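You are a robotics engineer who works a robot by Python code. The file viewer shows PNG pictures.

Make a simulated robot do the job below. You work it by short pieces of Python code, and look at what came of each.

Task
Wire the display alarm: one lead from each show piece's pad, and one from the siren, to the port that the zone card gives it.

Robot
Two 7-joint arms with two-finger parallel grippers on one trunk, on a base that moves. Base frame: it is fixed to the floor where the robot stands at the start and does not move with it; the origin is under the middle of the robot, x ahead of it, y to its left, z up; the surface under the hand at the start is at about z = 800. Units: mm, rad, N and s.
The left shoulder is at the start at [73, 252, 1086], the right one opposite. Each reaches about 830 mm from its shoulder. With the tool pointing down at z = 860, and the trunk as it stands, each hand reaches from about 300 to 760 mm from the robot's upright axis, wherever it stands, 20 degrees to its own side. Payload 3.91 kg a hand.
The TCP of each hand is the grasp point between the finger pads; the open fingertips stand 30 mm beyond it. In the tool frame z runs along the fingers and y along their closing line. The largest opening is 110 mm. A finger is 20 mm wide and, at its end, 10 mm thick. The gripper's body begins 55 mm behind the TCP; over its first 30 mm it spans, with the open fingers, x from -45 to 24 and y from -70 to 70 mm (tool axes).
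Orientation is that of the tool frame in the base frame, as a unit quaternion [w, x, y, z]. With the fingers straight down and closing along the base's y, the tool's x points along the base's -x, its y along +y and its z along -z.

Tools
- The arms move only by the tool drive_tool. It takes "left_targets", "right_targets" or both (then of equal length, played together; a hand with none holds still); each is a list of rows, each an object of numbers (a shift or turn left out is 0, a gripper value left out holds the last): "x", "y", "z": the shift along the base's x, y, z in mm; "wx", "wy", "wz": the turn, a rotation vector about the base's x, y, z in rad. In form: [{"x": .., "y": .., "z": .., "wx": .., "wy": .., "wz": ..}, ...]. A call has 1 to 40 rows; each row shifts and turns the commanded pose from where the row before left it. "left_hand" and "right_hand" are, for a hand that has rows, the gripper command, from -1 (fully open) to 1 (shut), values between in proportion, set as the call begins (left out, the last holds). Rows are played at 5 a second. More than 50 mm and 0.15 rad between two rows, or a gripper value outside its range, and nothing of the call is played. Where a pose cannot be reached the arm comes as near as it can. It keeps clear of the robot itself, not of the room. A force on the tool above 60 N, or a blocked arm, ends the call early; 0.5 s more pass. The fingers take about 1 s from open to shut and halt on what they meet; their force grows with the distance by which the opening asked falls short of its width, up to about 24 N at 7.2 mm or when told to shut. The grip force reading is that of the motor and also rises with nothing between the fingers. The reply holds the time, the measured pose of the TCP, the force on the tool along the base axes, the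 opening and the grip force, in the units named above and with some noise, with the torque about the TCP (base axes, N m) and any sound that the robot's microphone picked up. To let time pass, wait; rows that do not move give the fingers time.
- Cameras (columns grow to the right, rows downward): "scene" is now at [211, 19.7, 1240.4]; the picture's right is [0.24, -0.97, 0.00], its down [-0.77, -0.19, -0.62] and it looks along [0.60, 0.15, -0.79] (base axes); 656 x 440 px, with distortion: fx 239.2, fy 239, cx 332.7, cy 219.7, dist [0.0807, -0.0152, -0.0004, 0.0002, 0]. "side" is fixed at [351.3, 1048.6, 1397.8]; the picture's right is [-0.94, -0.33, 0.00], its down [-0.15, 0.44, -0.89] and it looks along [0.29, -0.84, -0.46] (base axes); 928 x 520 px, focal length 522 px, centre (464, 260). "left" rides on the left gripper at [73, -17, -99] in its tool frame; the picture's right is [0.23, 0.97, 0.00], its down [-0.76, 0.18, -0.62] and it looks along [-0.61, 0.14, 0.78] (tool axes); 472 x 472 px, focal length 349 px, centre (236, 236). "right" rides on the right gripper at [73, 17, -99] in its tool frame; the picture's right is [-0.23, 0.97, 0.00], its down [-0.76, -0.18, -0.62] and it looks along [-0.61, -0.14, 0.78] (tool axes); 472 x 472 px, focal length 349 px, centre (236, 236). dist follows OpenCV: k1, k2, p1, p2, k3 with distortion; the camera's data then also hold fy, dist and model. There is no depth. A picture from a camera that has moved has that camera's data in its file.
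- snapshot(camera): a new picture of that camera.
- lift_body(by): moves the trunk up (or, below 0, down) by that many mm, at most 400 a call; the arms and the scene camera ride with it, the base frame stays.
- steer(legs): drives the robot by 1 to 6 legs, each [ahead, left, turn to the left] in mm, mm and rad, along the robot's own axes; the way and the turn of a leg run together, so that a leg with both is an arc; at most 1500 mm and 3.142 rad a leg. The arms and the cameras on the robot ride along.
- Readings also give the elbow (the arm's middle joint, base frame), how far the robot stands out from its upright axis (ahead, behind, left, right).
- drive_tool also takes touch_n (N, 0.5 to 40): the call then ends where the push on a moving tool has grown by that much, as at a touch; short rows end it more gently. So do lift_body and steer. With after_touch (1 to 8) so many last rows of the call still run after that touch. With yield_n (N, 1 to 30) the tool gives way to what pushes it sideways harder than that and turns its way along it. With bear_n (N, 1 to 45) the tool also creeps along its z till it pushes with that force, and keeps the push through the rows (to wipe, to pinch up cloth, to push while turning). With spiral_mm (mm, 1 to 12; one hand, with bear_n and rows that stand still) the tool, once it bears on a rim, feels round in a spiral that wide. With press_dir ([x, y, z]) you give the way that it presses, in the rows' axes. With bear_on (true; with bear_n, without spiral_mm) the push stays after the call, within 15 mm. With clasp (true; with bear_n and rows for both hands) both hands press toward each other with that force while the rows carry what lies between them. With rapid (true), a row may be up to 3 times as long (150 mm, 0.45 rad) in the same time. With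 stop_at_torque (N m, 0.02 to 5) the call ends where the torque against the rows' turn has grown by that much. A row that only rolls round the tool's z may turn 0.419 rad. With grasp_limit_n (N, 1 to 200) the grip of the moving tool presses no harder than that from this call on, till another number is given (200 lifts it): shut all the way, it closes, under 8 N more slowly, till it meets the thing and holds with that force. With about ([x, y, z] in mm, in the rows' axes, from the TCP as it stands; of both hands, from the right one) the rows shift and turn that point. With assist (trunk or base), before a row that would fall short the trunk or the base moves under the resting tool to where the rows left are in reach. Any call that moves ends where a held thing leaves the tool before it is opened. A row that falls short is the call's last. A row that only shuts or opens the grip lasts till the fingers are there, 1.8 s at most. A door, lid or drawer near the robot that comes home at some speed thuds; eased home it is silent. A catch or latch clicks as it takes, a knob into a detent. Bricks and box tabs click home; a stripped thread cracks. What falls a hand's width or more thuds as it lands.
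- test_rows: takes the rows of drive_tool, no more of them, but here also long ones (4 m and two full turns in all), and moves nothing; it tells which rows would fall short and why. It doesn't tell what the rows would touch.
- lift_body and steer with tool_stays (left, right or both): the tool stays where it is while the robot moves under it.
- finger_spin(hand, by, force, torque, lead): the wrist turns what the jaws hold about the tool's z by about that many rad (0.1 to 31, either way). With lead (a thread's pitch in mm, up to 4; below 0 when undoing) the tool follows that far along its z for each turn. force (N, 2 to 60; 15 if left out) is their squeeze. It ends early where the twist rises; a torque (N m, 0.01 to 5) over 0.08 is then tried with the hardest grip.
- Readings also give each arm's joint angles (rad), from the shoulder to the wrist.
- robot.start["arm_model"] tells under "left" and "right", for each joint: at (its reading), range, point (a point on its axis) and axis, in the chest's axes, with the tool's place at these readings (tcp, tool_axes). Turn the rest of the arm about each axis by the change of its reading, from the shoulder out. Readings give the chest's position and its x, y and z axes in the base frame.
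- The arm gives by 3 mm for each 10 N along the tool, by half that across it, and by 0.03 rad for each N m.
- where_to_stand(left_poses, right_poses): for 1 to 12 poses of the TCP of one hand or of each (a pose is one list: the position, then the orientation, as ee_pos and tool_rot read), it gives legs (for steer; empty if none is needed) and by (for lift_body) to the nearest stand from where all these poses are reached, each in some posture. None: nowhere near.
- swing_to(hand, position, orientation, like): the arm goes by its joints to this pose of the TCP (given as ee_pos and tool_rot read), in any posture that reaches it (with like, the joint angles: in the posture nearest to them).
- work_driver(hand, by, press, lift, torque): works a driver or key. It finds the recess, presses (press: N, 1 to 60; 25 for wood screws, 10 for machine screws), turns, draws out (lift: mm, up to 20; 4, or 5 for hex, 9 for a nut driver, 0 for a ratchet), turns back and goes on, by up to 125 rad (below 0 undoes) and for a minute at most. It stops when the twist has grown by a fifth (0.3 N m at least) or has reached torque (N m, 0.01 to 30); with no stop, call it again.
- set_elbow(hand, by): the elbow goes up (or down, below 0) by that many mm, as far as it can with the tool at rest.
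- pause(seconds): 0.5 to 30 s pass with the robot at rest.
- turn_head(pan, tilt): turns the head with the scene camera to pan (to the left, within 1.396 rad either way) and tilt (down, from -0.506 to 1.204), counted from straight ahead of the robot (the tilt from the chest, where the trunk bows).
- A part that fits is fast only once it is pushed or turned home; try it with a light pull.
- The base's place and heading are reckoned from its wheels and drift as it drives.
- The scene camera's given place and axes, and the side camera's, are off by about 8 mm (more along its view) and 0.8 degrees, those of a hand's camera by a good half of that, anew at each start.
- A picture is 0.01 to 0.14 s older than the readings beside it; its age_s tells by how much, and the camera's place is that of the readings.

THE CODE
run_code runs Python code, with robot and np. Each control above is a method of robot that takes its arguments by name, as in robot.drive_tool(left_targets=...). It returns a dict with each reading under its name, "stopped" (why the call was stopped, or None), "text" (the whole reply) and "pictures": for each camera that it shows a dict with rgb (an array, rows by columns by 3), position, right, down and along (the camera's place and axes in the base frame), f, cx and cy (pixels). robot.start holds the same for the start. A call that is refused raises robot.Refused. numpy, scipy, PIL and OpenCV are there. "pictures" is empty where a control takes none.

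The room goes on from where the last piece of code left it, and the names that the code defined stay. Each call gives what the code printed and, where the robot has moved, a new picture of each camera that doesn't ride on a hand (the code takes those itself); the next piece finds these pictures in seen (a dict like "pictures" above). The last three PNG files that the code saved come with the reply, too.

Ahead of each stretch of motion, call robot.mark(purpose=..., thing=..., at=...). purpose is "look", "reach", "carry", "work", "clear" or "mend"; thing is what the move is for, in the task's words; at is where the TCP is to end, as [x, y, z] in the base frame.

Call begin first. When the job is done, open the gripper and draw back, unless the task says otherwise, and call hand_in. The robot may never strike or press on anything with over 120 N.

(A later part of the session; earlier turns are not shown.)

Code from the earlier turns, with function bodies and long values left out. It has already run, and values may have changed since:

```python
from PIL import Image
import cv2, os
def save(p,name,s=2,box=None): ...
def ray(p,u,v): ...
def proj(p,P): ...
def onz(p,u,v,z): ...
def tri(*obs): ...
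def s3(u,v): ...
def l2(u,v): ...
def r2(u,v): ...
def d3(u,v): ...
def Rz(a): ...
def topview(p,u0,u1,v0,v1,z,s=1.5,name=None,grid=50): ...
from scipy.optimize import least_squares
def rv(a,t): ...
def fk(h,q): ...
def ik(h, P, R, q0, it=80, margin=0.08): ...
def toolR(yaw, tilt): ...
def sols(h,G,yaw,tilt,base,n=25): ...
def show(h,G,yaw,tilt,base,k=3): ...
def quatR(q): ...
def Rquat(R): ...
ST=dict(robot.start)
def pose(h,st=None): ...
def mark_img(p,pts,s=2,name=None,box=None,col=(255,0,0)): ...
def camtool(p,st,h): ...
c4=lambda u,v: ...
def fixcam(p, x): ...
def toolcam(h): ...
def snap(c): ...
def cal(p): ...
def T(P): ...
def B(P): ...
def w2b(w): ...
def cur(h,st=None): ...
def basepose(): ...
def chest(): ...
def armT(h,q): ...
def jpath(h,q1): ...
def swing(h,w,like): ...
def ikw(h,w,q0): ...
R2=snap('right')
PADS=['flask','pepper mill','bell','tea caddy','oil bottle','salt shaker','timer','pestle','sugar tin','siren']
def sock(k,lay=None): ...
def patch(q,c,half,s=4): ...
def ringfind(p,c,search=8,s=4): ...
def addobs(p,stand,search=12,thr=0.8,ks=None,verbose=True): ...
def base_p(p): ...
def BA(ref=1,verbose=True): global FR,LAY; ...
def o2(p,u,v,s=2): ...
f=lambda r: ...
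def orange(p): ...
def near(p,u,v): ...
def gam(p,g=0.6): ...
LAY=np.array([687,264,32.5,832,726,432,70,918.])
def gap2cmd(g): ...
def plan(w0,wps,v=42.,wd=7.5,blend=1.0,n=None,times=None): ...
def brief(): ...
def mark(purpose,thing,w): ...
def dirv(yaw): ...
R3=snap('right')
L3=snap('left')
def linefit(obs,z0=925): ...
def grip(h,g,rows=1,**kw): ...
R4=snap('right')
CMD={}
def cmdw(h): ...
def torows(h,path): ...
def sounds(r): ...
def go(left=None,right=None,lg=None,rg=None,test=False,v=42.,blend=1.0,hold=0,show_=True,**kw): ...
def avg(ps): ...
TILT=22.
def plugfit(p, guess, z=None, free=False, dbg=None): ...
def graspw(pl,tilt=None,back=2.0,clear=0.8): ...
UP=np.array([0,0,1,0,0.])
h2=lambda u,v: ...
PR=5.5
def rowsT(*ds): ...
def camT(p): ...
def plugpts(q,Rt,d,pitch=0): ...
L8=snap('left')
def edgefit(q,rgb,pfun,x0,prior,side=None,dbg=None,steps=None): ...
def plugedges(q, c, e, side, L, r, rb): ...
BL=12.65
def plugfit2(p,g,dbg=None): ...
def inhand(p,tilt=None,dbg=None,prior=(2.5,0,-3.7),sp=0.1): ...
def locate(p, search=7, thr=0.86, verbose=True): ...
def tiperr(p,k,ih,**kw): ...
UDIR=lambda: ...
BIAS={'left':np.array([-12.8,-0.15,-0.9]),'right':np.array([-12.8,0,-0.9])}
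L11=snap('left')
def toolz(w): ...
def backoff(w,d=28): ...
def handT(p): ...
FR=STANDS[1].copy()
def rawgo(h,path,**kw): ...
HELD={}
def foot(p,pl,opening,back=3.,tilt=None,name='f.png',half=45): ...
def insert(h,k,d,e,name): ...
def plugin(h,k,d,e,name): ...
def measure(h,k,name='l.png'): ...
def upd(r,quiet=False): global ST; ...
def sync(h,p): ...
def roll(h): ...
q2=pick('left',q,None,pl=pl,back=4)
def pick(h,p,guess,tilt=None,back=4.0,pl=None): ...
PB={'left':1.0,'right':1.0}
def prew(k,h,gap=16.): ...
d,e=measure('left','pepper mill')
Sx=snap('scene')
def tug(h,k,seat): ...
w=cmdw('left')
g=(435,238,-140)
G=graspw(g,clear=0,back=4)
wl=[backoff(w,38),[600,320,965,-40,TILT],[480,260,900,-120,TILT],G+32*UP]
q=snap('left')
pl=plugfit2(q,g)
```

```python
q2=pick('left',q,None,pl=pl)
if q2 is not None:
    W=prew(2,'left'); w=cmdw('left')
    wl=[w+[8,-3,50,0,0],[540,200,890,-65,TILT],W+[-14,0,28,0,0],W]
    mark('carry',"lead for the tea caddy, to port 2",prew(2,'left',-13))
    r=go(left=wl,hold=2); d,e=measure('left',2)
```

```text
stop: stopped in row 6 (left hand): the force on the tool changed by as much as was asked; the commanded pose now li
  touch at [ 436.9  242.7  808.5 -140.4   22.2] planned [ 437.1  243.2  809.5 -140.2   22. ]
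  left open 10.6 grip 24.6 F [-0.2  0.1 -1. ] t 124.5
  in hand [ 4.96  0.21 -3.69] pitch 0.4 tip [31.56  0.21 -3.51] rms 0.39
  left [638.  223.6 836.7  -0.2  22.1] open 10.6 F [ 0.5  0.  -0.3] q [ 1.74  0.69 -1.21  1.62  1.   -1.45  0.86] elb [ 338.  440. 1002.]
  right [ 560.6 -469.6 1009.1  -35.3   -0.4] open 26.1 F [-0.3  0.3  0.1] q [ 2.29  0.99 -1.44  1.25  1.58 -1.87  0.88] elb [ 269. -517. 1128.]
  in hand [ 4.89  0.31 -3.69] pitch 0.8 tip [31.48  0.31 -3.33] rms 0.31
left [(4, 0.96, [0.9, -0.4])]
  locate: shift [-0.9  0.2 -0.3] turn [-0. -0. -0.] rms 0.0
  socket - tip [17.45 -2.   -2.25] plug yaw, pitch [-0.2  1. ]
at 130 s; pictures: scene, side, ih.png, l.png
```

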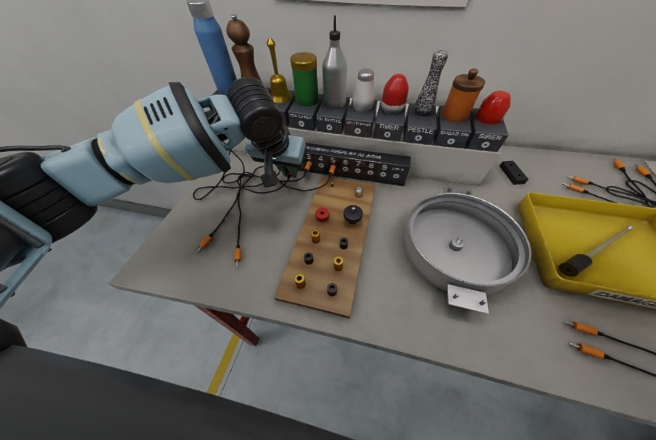

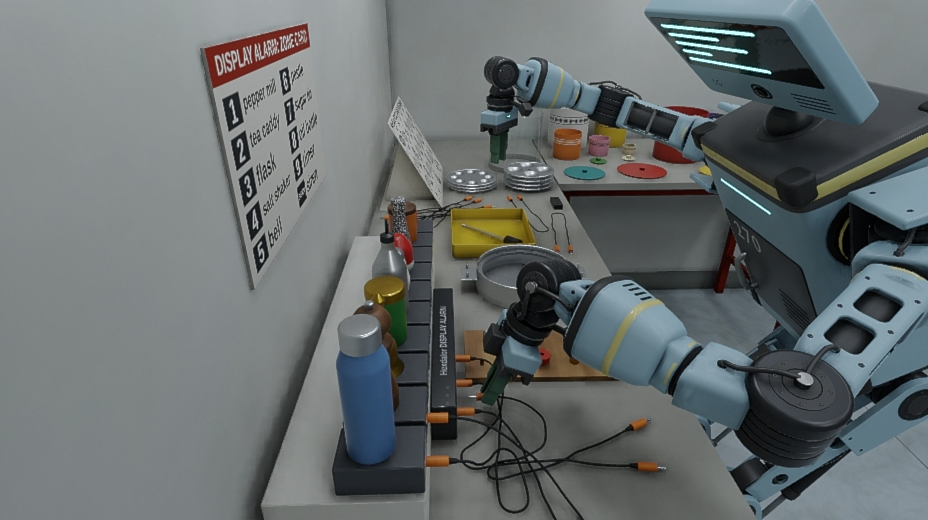

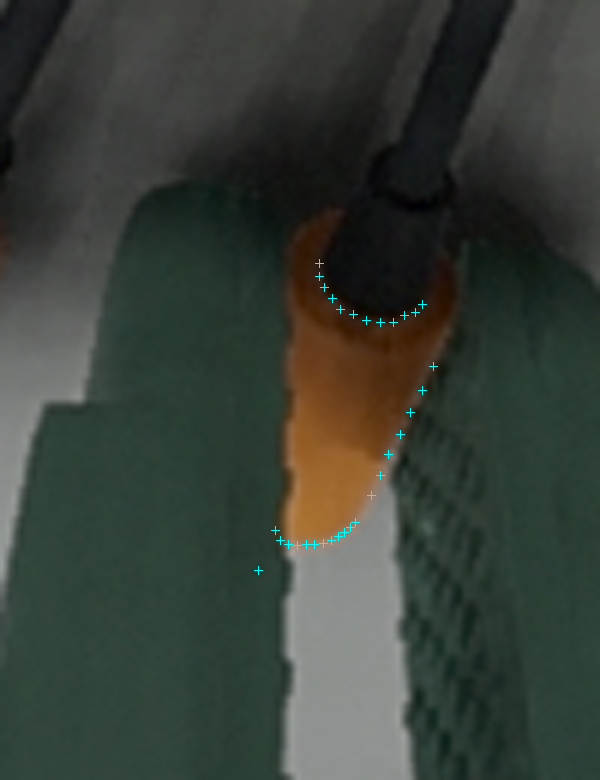

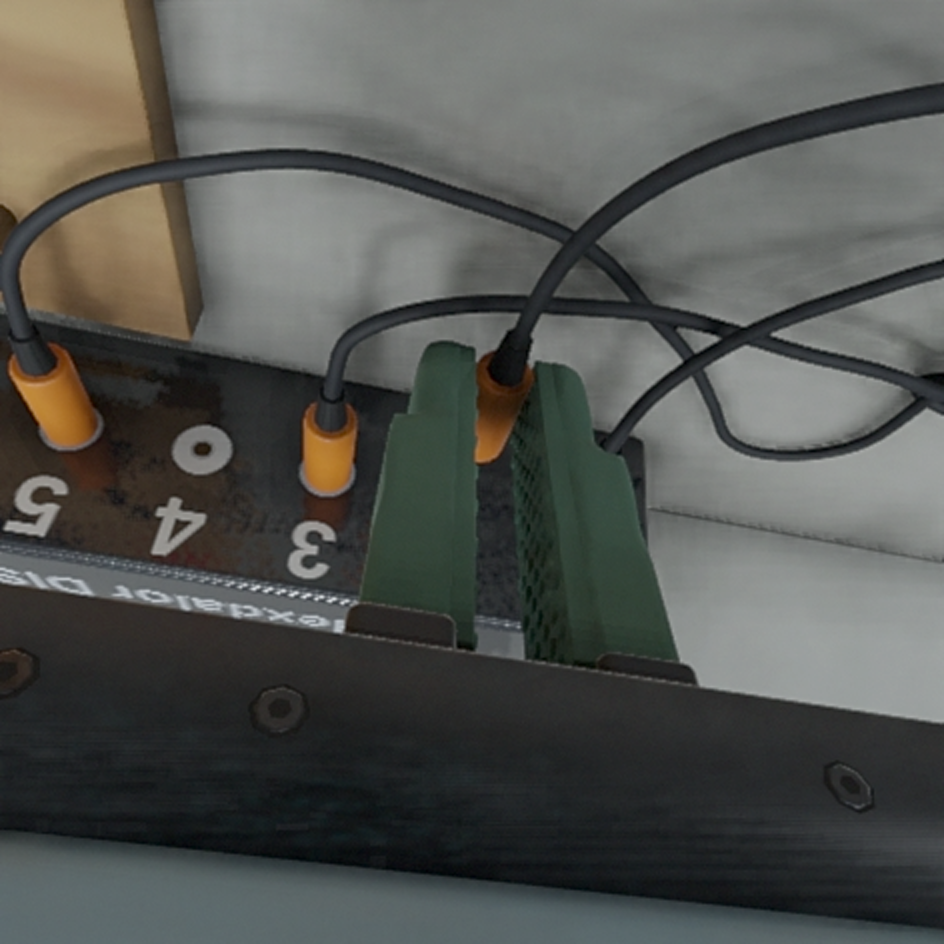

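```python
def refined(p):
    found=addobs(p,None,7,0.88,verbose=False); q0=cal(p)
    uv=np.array([r[0] for _,r in found]); Pw=B(np.array([sock(k) for k,_ in found]))
    s=least_squares(lambda x:np.r_[(proj(fixcam(q0,x),Pw)-uv).ravel()/0.2,x[:3]/4,x[3:]/0.004],np.zeros(6),loss='soft_l1',x_scale=[1,1,1,.005,.005,.005])
    return fixcam(q0,s.x)
qR2,qR3,qL2,qL8,qR4=refined(R2),refined(R3),refined(L3),refined(L8),refined(R4)
def strip(q,u,v0,v1,z0,z1,s=4):
    Z,V=np.meshgrid(np.arange(z1,z0,-1/s),np.arange(v1,v0,-1/s),indexing='ij')
    uv=proj(q,B(np.stack([np.full(V.size,u),V.ravel(),Z.ravel()],1))).reshape(V.shape+(2,)).astype(np.float32)
    return cv2.remap(q['rgb'],uv[...,0],uv[...,1],cv2.INTER_CUBIC,borderValue=(0,90,0))
Image.fromarray(np.vstack([strip(q_,LAY[0],-60,280,818,866) for q_ in(qR2,qR3,qL2,qL8)])).save('a.png')
Image.fromarray(np.vstack([strip(q_,LAY[4],-240,460,900,948,2.5) for q_ in(qR2,qR3,qL2,qR4)])).save('b.png')
```

```text
at 130 s; pictures: a.png, b.png
```

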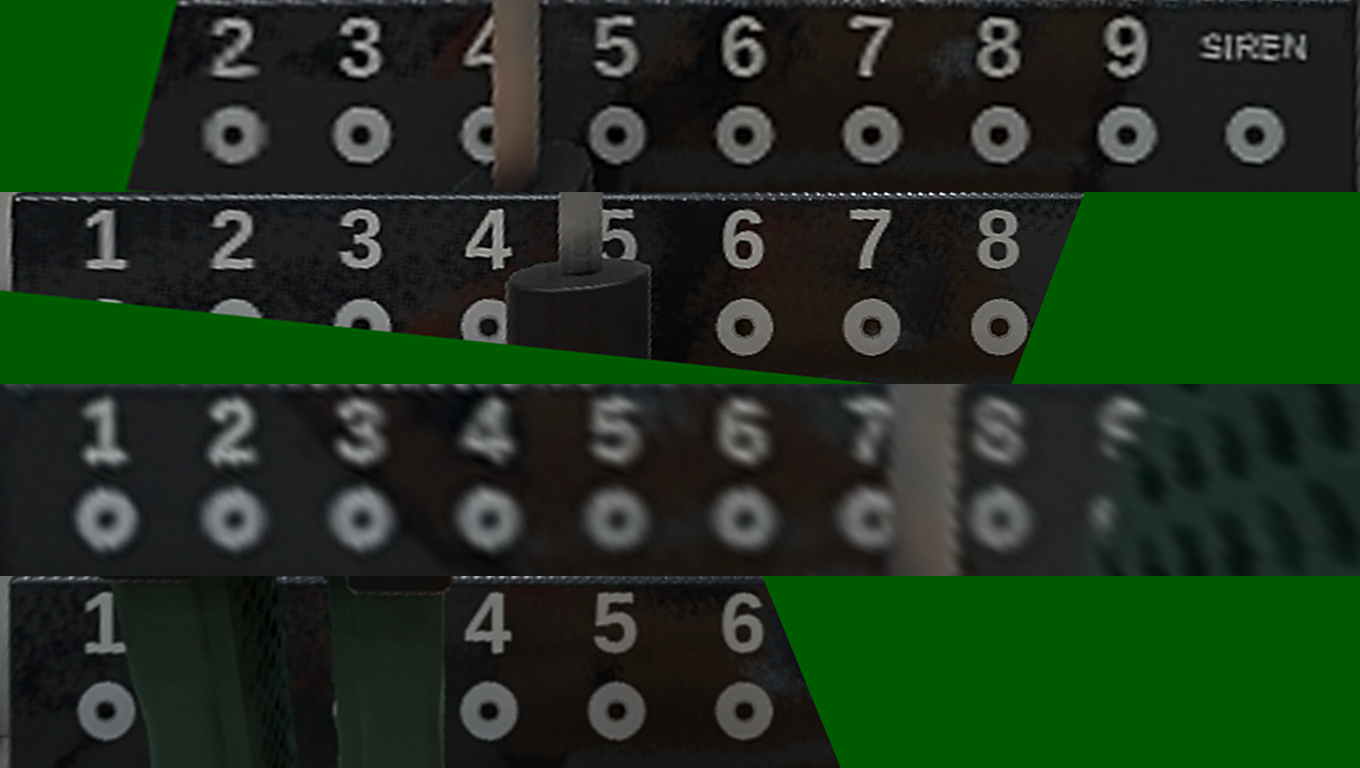

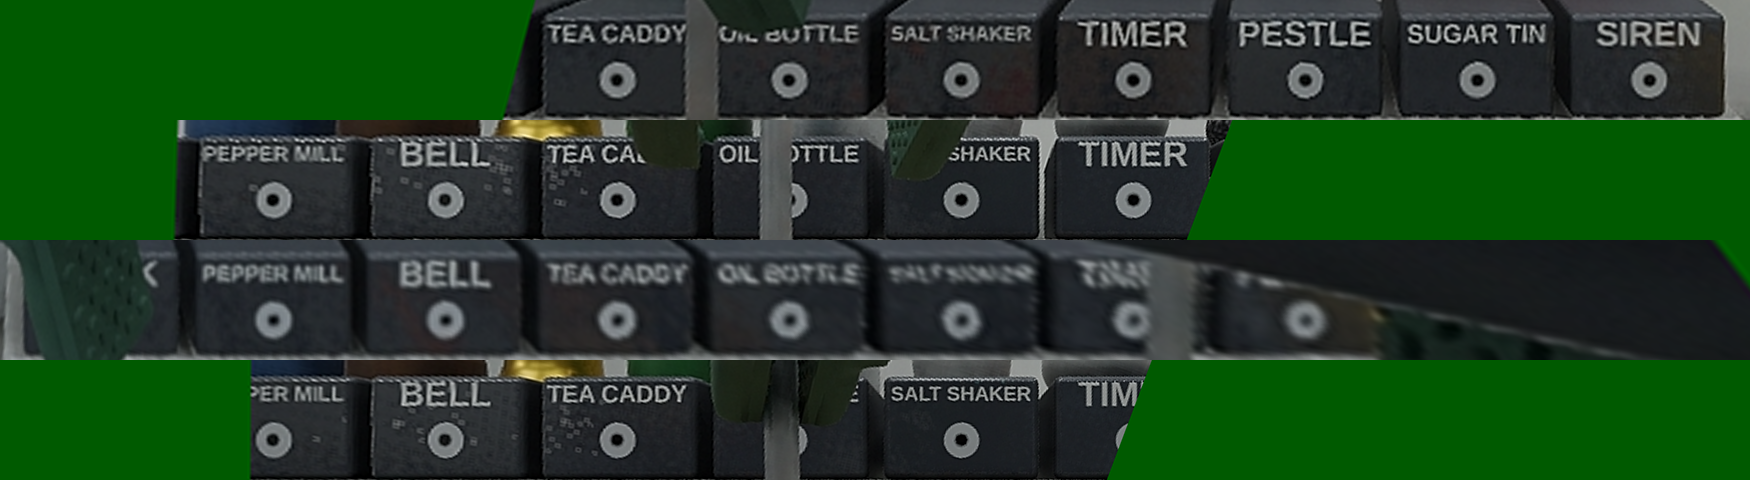

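```python
def rpatch(q,c,hv,hz,s=4):
    a=np.arange(-int(hv*s),int(hv*s)+1)/s; b=np.arange(-int(hz*s),int(hz*s)+1)/s; Z,V=np.meshgrid(c[2]-b,c[1]-a,indexing='ij')
    uv=proj(q,B(np.stack([np.full(V.size,c[0]),V.ravel(),Z.ravel()],1))).reshape(V.shape+(2,)).astype(np.float32)
    return cv2.GaussianBlur(cv2.remap(q['rgb'],uv[...,0],uv[...,1],cv2.INTER_CUBIC,borderValue=(0,90,0)).astype(np.float32).min(2),(0,0),1.5)
LM=[]
for k,q_ in zip(range(1,11),[qR3]*4+[qL8]+[qR3]*3+[qR2]*2):
    c=sock(k)+[0,0,21.5]; hv,hz=(8,8.5) if k<10 else (14,5); LM.append((('d',k),c,hv,hz,rpatch(q_,c,hv,hz)))
for k,q_ in zip(PADS[1:],[qL2,qR4,qR4,qL2,qR4,qR3,qR2,qR2,qR2]):
    for o in(15,-15):
        c=sock(k)+[0,o,17.5]; LM.append(((k[:4],o),c,13,5.5,rpatch(q_,c,13,5.5)))
def lmfind(p,lm,search=6,s=4):
    _,c,hv,hz,t=lm; q=cal(p)
    if (B(c)-q['position'])@q['along']<20: return None
    uv=proj(q,B(c)); H,W=p['rgb'].shape[:2]
    if not(10<uv[0]<W-10 and 10<uv[1]<H-10): return None
    m=cv2.matchTemplate(rpatch(q,c,hv+search,hz+search),t,cv2.TM_CCOEFF_NORMED); i,j=np.unravel_index(m.argmax(),m.shape)
    if not(0<i<m.shape[0]-1 and 0<j<m.shape[1]-1): return None
    di=0.5*(m[i-1,j]-m[i+1,j])/(m[i-1,j]-2*m[i,j]+m[i+1,j]); dj=0.5*(m[i,j-1]-m[i,j+1])/(m[i,j-1]-2*m[i,j]+m[i,j+1])
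    d=np.array([0,search-(j+dj)/s,search-(i+di)/s]); return proj(q,B(c+d)),float(m[i,j]),d
def landmarks(p,search=7,thr=0.88):
    out=[(k,sock(k),r[0],0.2,r[2]) for k,r in addobs(p,None,search,thr,verbose=False)]
    for lm in LM:
        r=lmfind(p,lm,search)
        if r and r[1]>thr: out.append((lm[0],lm[1],r[0],0.35,r[2]))
    return out
def locate(p,search=7,thr=0.88,verbose=True):
    found=landmarks(p,search,thr); q0=cal(p); x=np.zeros(6); rms=0
    if found:
        uv=np.array([a[2] for a in found]); Pw=B(np.array([a[1] for a in found])); sg=np.array([a[3] for a in found])[:,None]
        s=least_squares(lambda x:np.r_[((proj(fixcam(q0,x),Pw)-uv)/sg).ravel(),x[:3]/3,x[3:]/0.003],np.zeros(6),loss='soft_l1',x_scale=[1,1,1,.005,.005,.005]); x=s.x; rms=np.sqrt(np.mean(s.fun[:-6]**2))
    q=fixcam(q0,x); ct=camT(p)
    Mw=np.array([q['right'],q['down'],q['along']]).T; Mt=np.array([ct['right'],ct['down'],ct['along']]).T
    R=Mw@Mt.T; P=q['position']-R@ct['position']
    if verbose or len(found)<2: print('  locate:',[a[0] for a in found],'shift',x[:3],'turn',np.degrees(x[3:]).round(2),'rms',round(float(rms),2))
    return T(P),Rz(FR[2]).T@R
tiperr(L11,3,inhand(L11)); d,e=measure('left',2)
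```

```text
in hand [ 4.2   0.26 -3.68] pitch 1.6 tip [30.79  0.26 -2.92] rms 0.36
  locate: [1, 4, 5, 6, ('d', 1), ('d', 4), ('d', 5)] shift [-0.1  0.1 -2.2] turn [ 0.  -0.1 -0.1] rms 0.79
  socket - tip [-13.26  -0.25  -0.76] plug yaw, pitch [0.3 0.4]
  in hand [ 4.9   0.29 -3.69] pitch 0.6 tip [31.5   0.29 -3.39] rms 0.32
  locate: [4, ('d', 3), ('d', 4), ('d', 5)] shift [-1.   0.1 -0.1] turn [-0. -0. -0.] rms 0.18
  socket - tip [17.26 -1.9  -2.05] plug yaw, pitch [-0.2  0.8]
at 130 s; pictures: l.png
```

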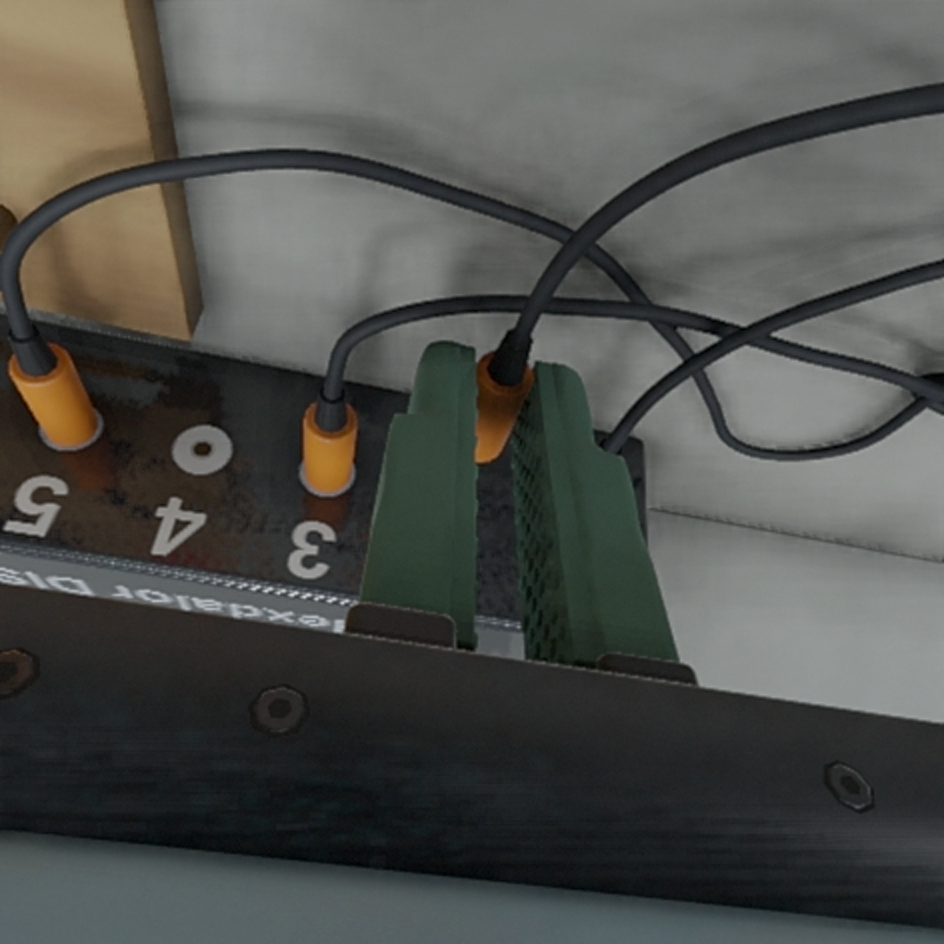

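```python
BIAS['left']=np.array([-13.3,-0.25,-0.7])
ok=plugin('left',2,d,e,'lead for the tea caddy, into port 2')
Sx=snap('scene'); topview(cal(Sx),340,720,130,480,804,2.5,'t1.png')
if ok:
    w=cmdw('left'); g=(422,340,-183); G=graspw(g,clear=0,back=4)
    wl=[backoff(w,38),[580,250,900,-50,TILT],[460,325,880,-160,TILT],G+32*UP]
    mark('clear','lead for the tea caddy',backoff(w)); grip('left',19)
    mark('reach','other plug of the lead for the bell',G)
    r=go(left=wl,hold=1)
    q=snap('left'); save(gam(q,0.7),'l.png',2); pl=plugfit2(q,g)
```

```text
stop: stopped in row 14 (left hand): the force on the tool changed by as much as was asked; the commanded pose now l
  > heard: snap
  short of seat by 0.2 F [-6.1  1.7  1.5] t 133.0
  in hand [ 4.78  0.26 -3.68] pitch 1.1 tip [31.38  0.26 -3.19] rms 0.29
  socket - tip [-13.94   0.04  -0.5 ] plug yaw, pitch [-0.1  0.7]
  tug F [5.4 0.6 0.3]
  in hand [ 4.82  0.24 -3.68] pitch 1.3 tip [31.41  0.24 -3.09] rms 0.3
  socket - tip [-13.8    0.01  -0.75] plug yaw, pitch [0.  1.8]
SEATED 2
  left open 19.1 grip 0.1 F [-0.5  0.1 -0.2] t 134.7
  left [ 424.7  337.1  840.  -183.1   22. ] open 19.1 F [ 0.4 -0.4 -0.2] q [ 1.77  1.05 -1.29  1.82  1.67 -1.89 -2.4 ] elb [ 261.  522. 1036.]
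  right [ 560.6 -469.6 1009.   -35.3   -0.4] open 26.1 F [-0.  -0.1 -0.7] q [ 2.29  0.99 -1.44  1.25  1.58 -1.87  0.88] elb [ 272. -517. 1132.]
  plug [ 420.16  343.2  -187.18    5.85   24.25] rms 0.56
  edge fit [ 420.45  343.18 -187.35] 0.46
at 141 s; pictures: scene, side, seat.png, t1.png, l.png
```

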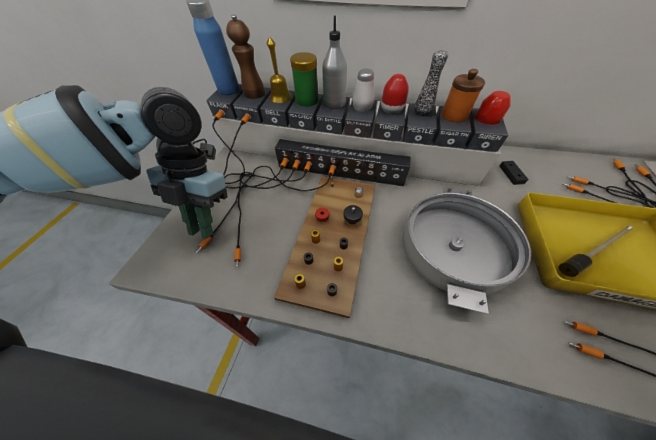

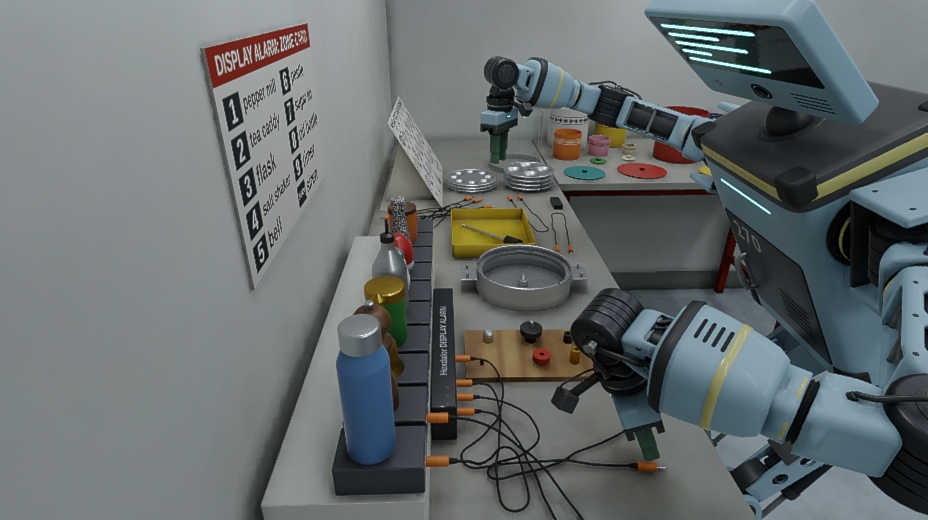

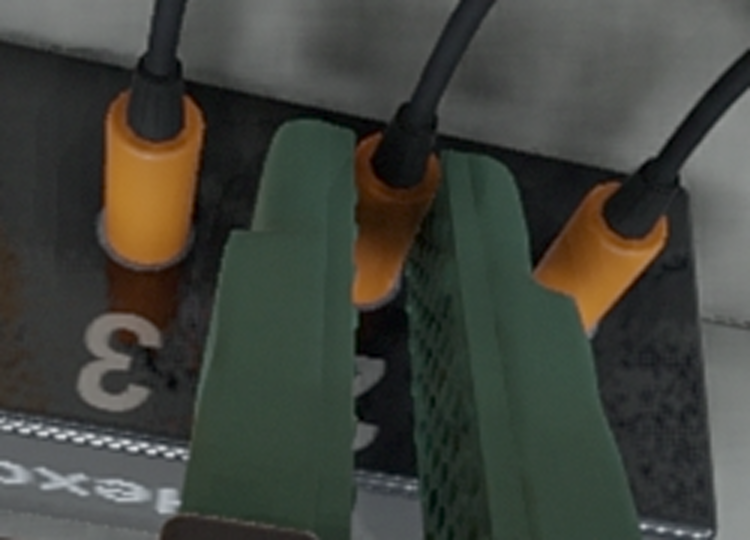

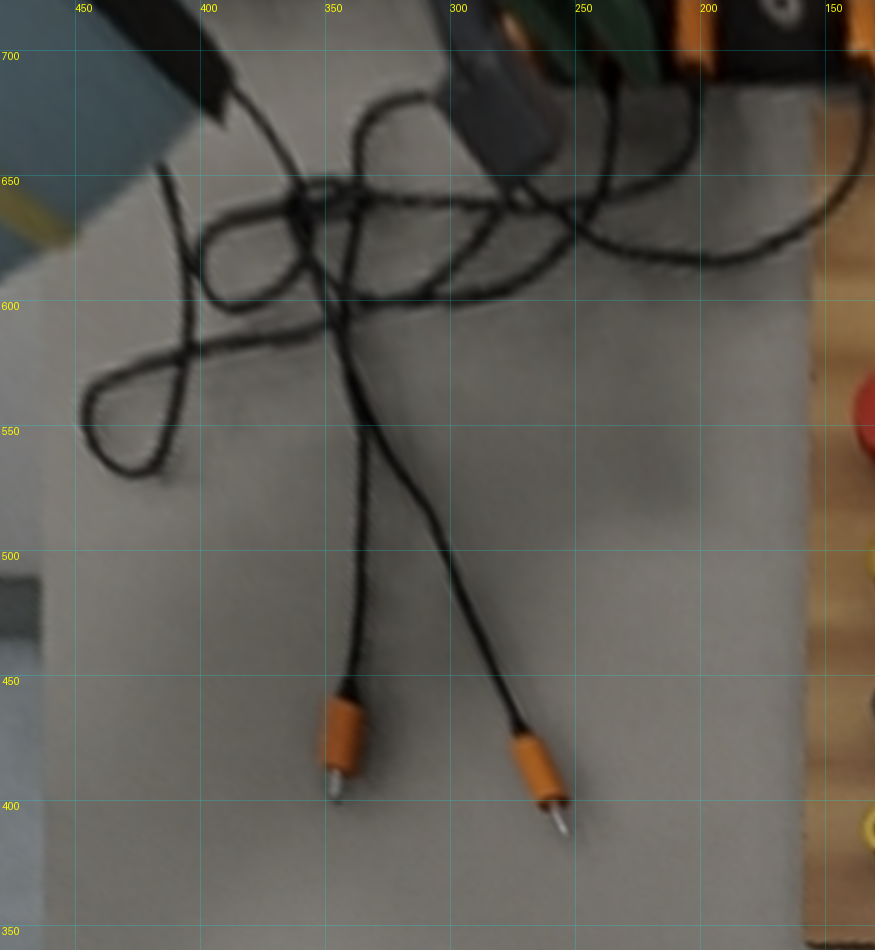

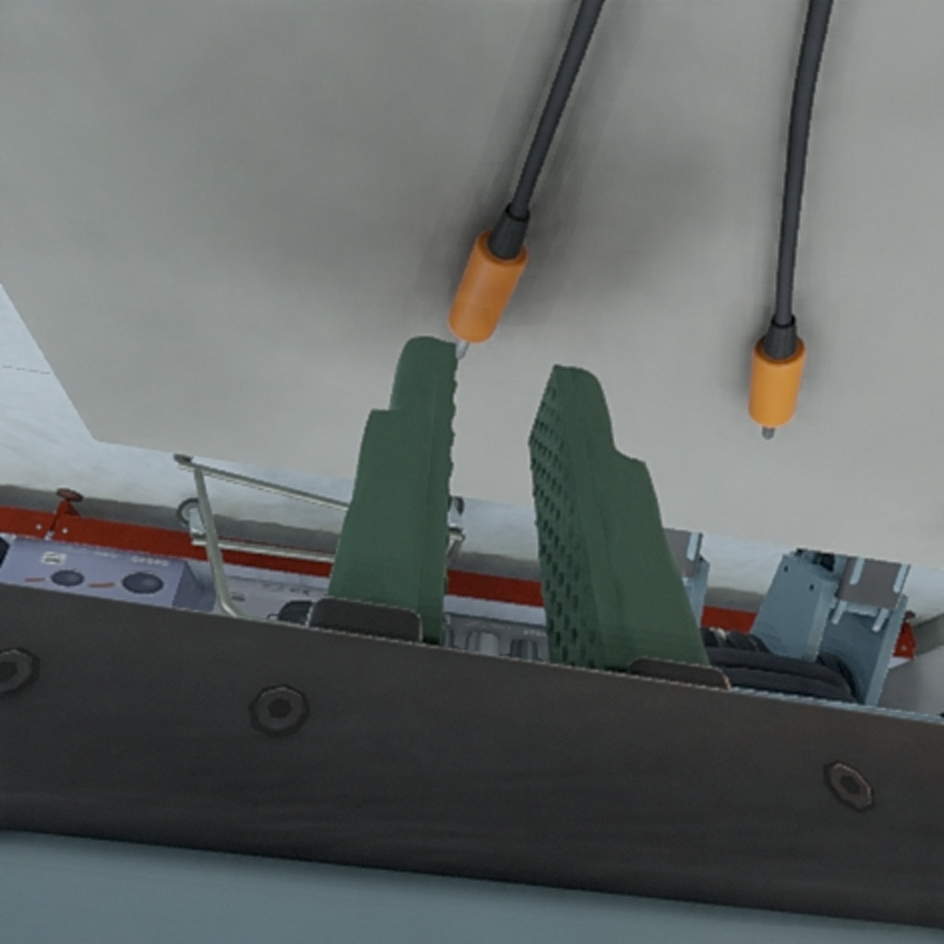

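```python
def tug(h,k,seat):
    w=cmdw(h); F=(np.array(ST[h+'_ft_force'])@Rz(FR[2]))[0]
    w1=w.copy(); w1[0]-=0.9+min(5,max(0,-F))/3.4
    r=rawgo(h,[w1,w1,w1]); F=np.array(ST[h+'_ft_force'])@Rz(FR[2]); print('  tug F',F)
    q=snap(h); ih=inhand(q,HELD[h]['tilt'],prior=HELD[h]['mid']); d2,e=tiperr(q,k,ih,verbose=False); return d2,q
q2=pick('left',q,None,pl=pl)
if q2 is not None:
    W=prew('bell','left'); w=cmdw('left')
    wl=[w+[12,-3,55,0,0],[490,300,915,-125,TILT],[590,270,935,-40,TILT],W+[-25,-2,4,0,0],W]
    mark('carry',"lead for the bell, to its pad",prew('bell','left',-13))
    r=go(left=wl,hold=2); d,e=measure('left','bell')
    Sx=snap('scene'); save(gam(Sx,0.8),'s.png',6,(170,90,360,280))
```

```text
stop: stopped in row 6 (left hand): the force on the tool changed by as much as was asked; the commanded pose now li
  touch at [ 426.1  341.9  808.4 -187.2   22.1] planned [ 425.9  343.4  809.5 -187.3   22. ]
  left open 10.5 grip 24.0 F [ 0.3 -0.1  0. ] t 143.8
  in hand [ 3.47  0.25 -3.69] pitch 0.6 tip [30.07  0.25 -3.43] rms 0.34
  left [680.9 279.1 918.6  -0.4  22.2] open 10.5 F [-0.2 -0.2  0.6] q [ 2.06  0.73 -1.42  1.41  1.28 -1.38  0.69] elb [ 347.  450. 1085.]
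  right [ 560.5 -469.6 1008.9  -35.3   -0.4] open 26.1 F [-0.1 -1.1  1.2] q [ 2.28  0.99 -1.44  1.25  1.58 -1.87  0.88] elb [ 270. -518. 1136.]
  in hand [ 3.34  0.25 -3.69] pitch 0.7 tip [29.93  0.25 -3.37] rms 0.39
  locate: [4, 'tea caddy', ('d', 1), ('d', 2), ('d', 3), ('pepp', 15), ('tea ', 15), ('tea ', -15)] shift [ 0.1 -0.  -1.5] turn [0.  0.1 0.1] rms 0.4
  socket - tip [16.33  3.87 -0.49] plug yaw, pitch [-0.1  0.9]
at 150 s; pictures: scene, side, ih.png, l.png, s.png
```

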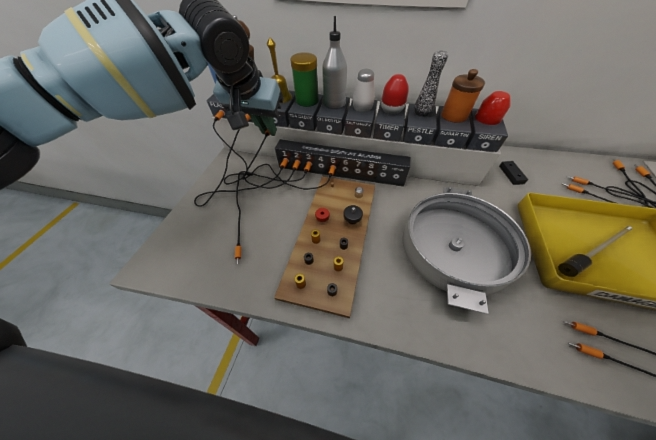

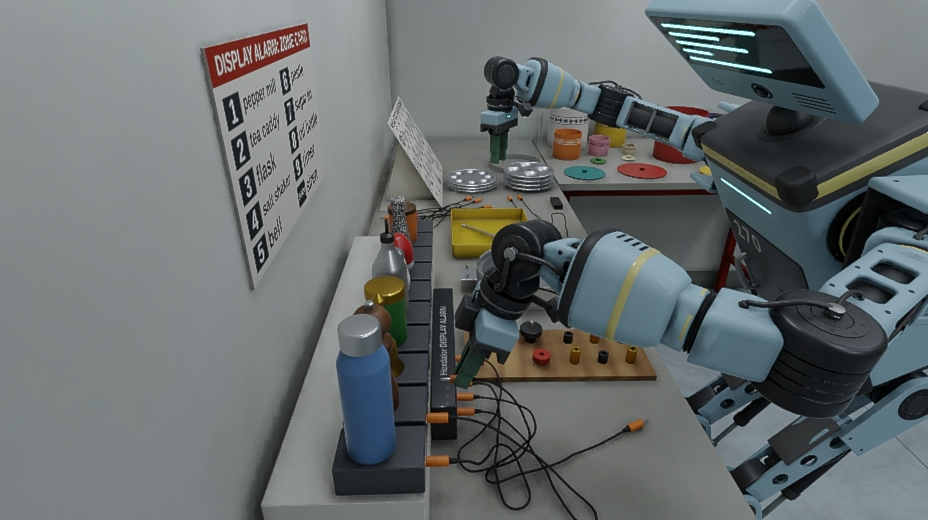

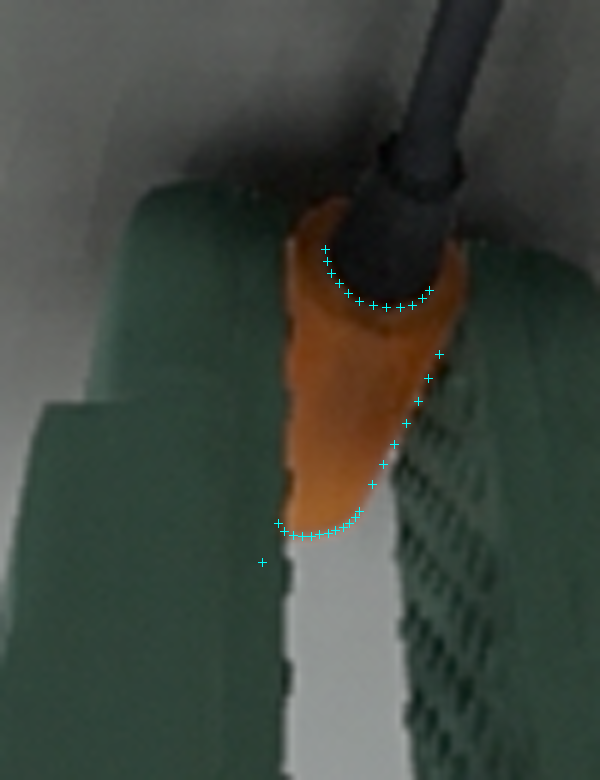

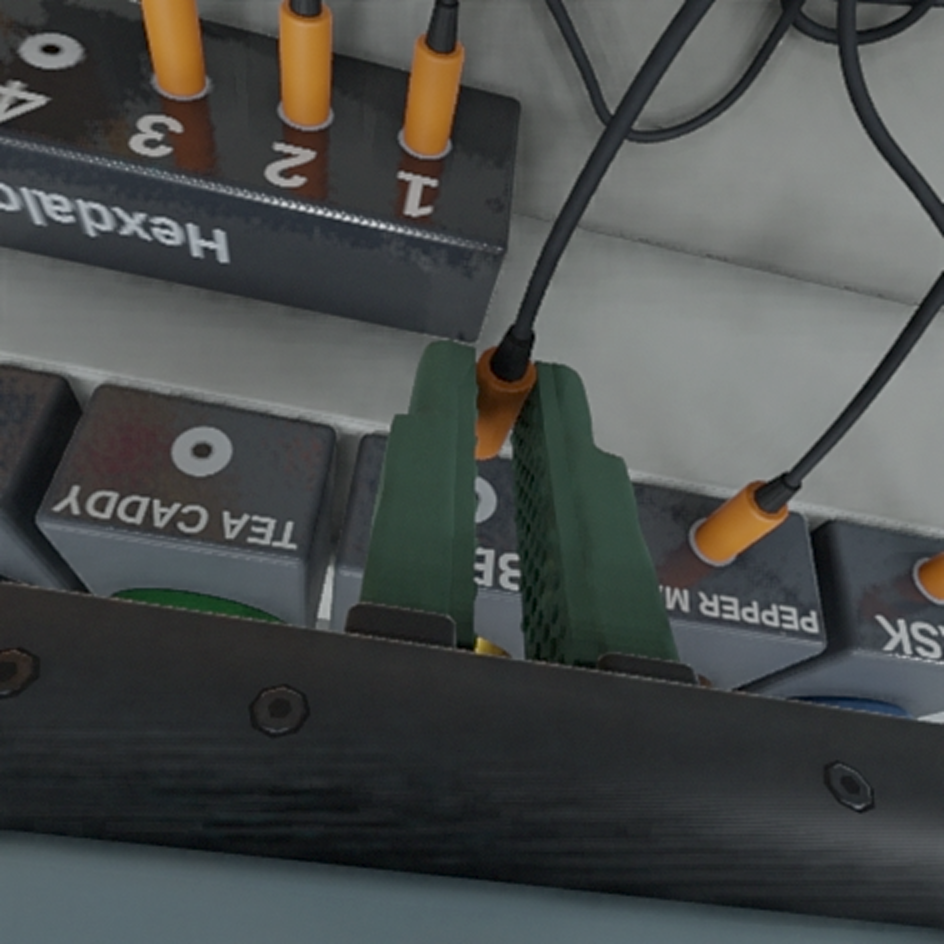

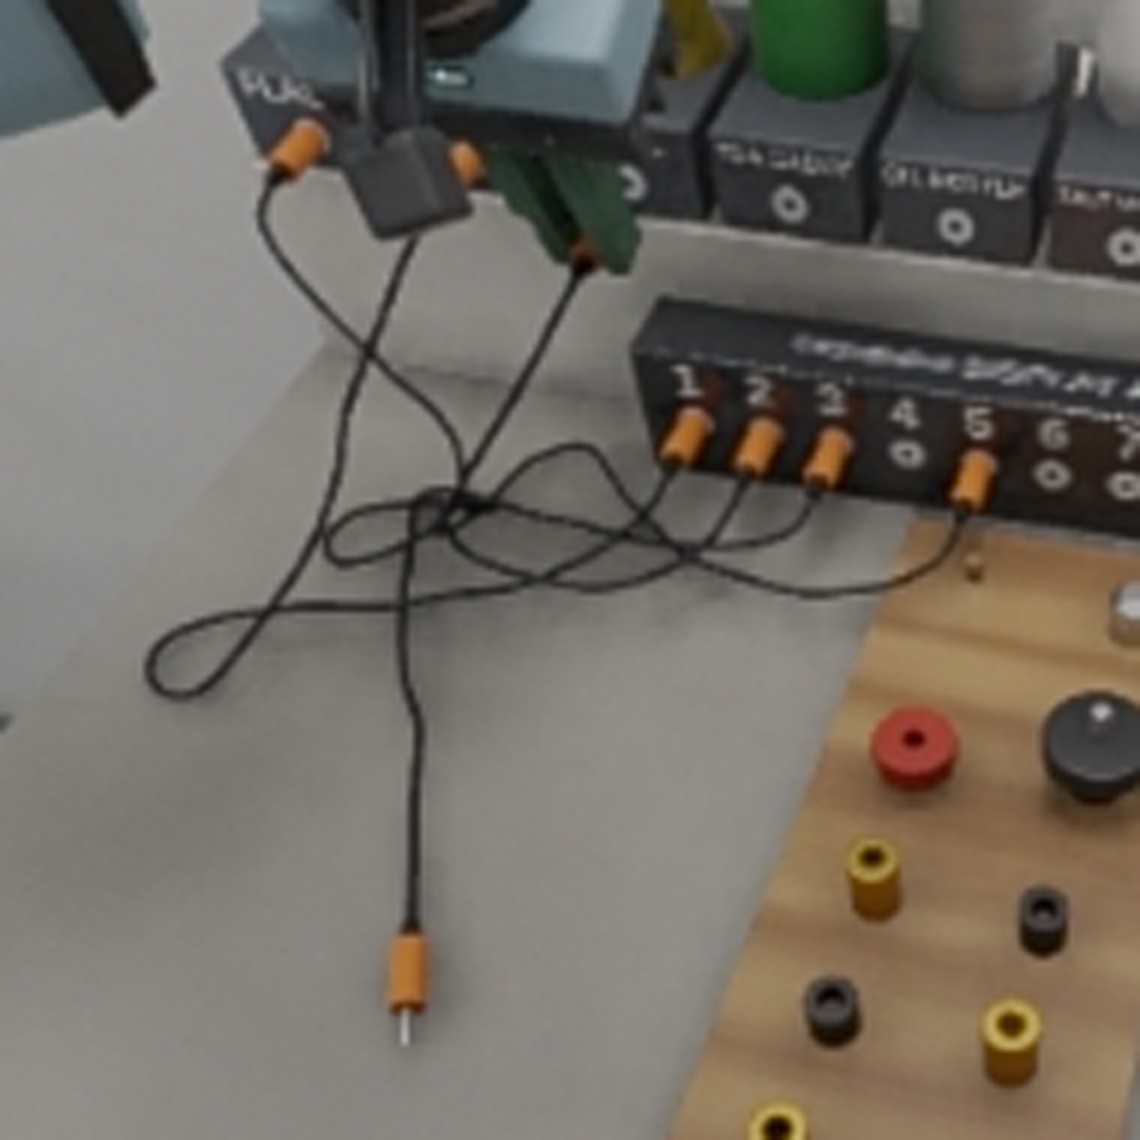

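```python
ok=plugin('left','bell',d,e,'lead for the bell, into its pad')
if ok:
    w=cmdw('left'); Sx=snap('scene'); g=plugfit(Sx,(415,265,-155)); G=graspw(g,clear=0,back=4)
    wl=[backoff(w,38),[600,265,965,-40,TILT],[470,270,900,-130,TILT],G+32*UP]
    mark('clear','lead for the bell',backoff(w)); grip('left',22)
    mark('reach','other plug of the lead for the tea caddy',G)
    r=go(left=wl,hold=1)
    q=snap('left'); save(gam(q,0.7),'l.png',2); pl=plugfit2(q,g)
```

```text
stop: stopped in row 14 (left hand): the force on the tool changed by as much as was asked; the commanded pose now l
  > heard: snap
  short of seat by 0.4 F [-6.3 -0.4  0.3] t 153.6
  in hand [ 3.26  0.24 -3.68] pitch 0.6 tip [29.86  0.24 -3.41] rms 0.26
  socket - tip [-13.22  -0.35  -0.65] plug yaw, pitch [-0.1  0.1]
  tug F [ 0.5 -1.  -0.6]
  in hand [ 3.28  0.25 -3.67] pitch 0.7 tip [29.88  0.25 -3.35] rms 0.35
  socket - tip [-13.21  -0.33  -0.76] plug yaw, pitch [-0.2  0.6]
SEATED bell
  plug [ 416.99  265.81 -155.91    5.38   26.11] rms 0.34
  left open 21.7 grip 0.0 F [ 0.4 -0.9  0.7] t 154.9
  left [ 422.5  268.4  842.6 -155.8   22.2] open 21.7 F [-0.4  0.8 -0.3] q [ 1.81  1.01 -1.34  1.88  1.79 -1.7  -1.83] elb [ 274.  517. 1035.]
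  right [ 560.6 -469.6 1009.   -35.3   -0.4] open 26.1 F [-0.4 -0.8 -0.2] q [ 2.29  0.99 -1.44  1.25  1.58 -1.88  0.88] elb [ 272. -514. 1131.]
  plug [ 413.79  265.33 -155.7     5.7    24.38] rms 0.56
  edge fit [ 414.2   265.54 -155.69] 0.35
at 160 s; pictures: scene, side, seat.png, l.png
```

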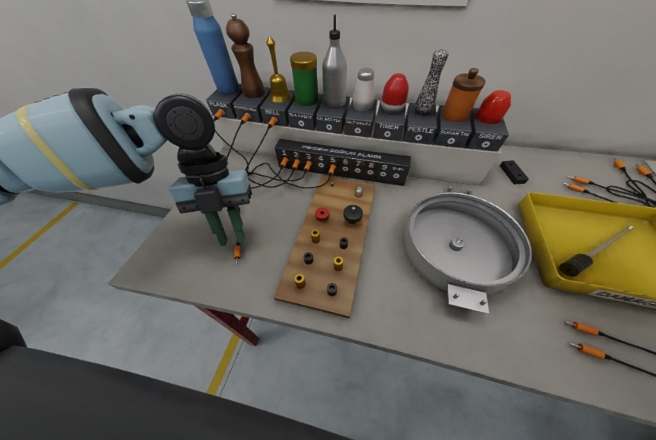

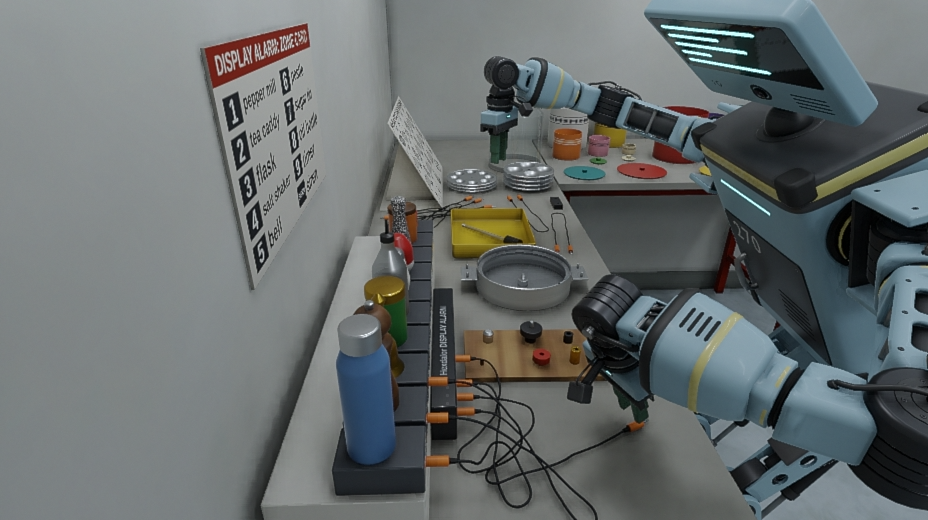

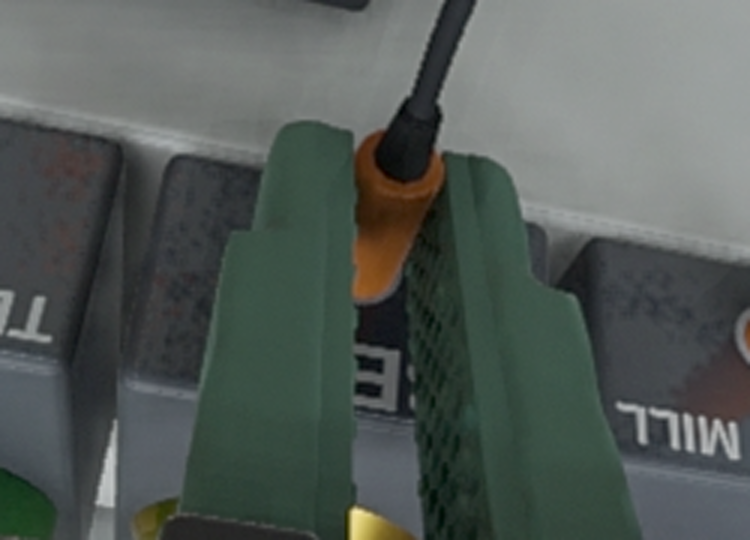

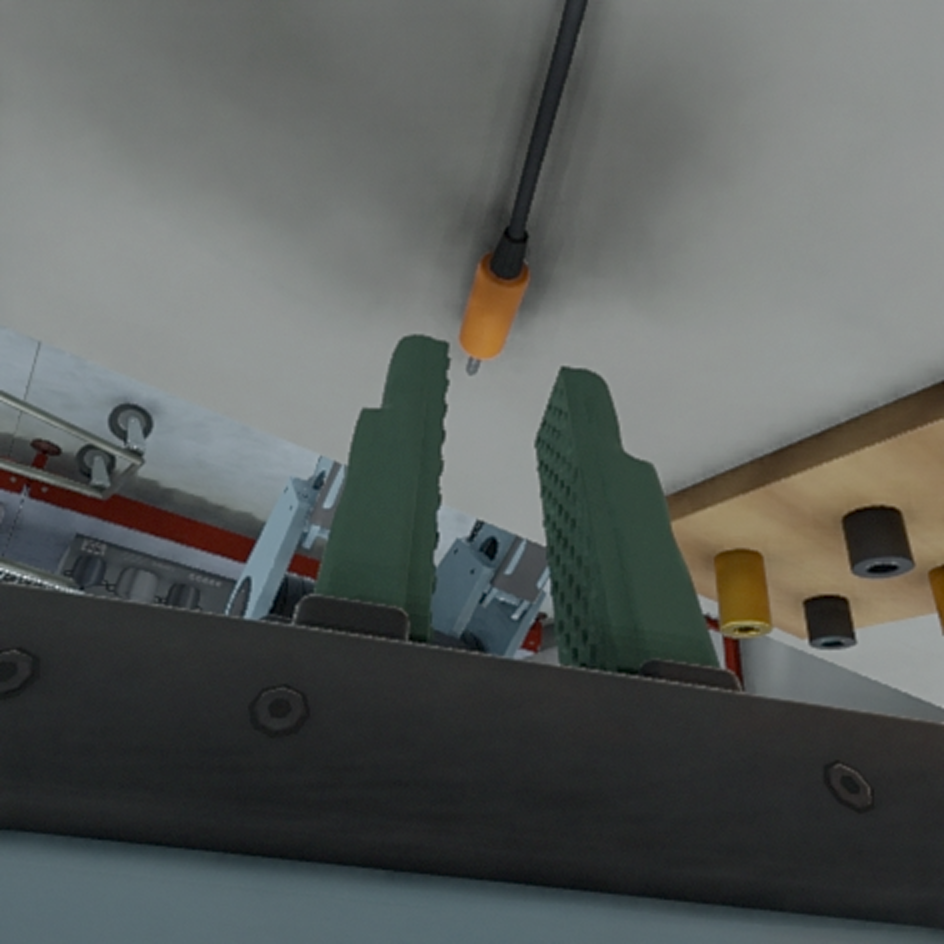

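```python
q2=pick('left',q,None,pl=pl)
if q2 is not None:
    W=prew('tea caddy','left'); w=cmdw('left')
    wl=[w+[12,-3,55,0,0],[490,240,915,-110,TILT],[590,215,935,-35,TILT],W+[-25,0,4,0,0],W]
    mark('carry',"lead for the tea caddy, to its pad",prew('tea caddy','left',-13))
    r=go(left=wl,hold=2); d,e=measure('left','tea caddy')
    Sx=snap('scene'); save(gam(Sx,0.8),'s.png',6,(170,90,360,230))
```

```text
stop: stopped in row 6 (left hand): the force on the tool changed by as much as was asked; the commanded pose now li
  touch at [ 416.8  267.   809.9 -155.7   22.1] planned [ 416.3  266.1  809.5 -155.7   22. ]
  left open 10.5 grip 24.1 F [0.2 0.2 0.9] t 163.4
  in hand [ 3.29  0.15 -3.7 ] pitch 0.5 tip [29.89  0.15 -3.47] rms 0.33
  left [680.3 213.1 918.3  -0.2  22.2] open 10.5 F [ 0.   0.1 -0.6] q [ 2.03  0.6  -1.37  1.41  1.21 -1.45  0.8 ] elb [ 364.  410. 1073.]
  right [ 560.4 -469.5 1009.1  -35.3   -0.4] open 26.1 F [ 1.4 -0.1  0.1] q [ 2.29  0.99 -1.44  1.25  1.58 -1.88  0.88] elb [ 272. -514. 1131.]
  in hand [ 3.28  0.2  -3.69] pitch 1.2 tip [29.87  0.2  -3.12] rms 0.32
  locate: [4, 6, 'oil bottle', ('d', 1), ('d', 2), ('d', 3), ('d', 4), ('d', 5), ('pepp', -15), ('bell', 15)] shift [-0.5 -0.7 -0.9] turn [-0.   0.1  0. ] rms 0.37
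  socket - tip [16.2 -0.7 -0.5] plug yaw, pitch [-0.1  1.5]
at 169 s; pictures: scene, side, ih.png, l.png, s.png
```

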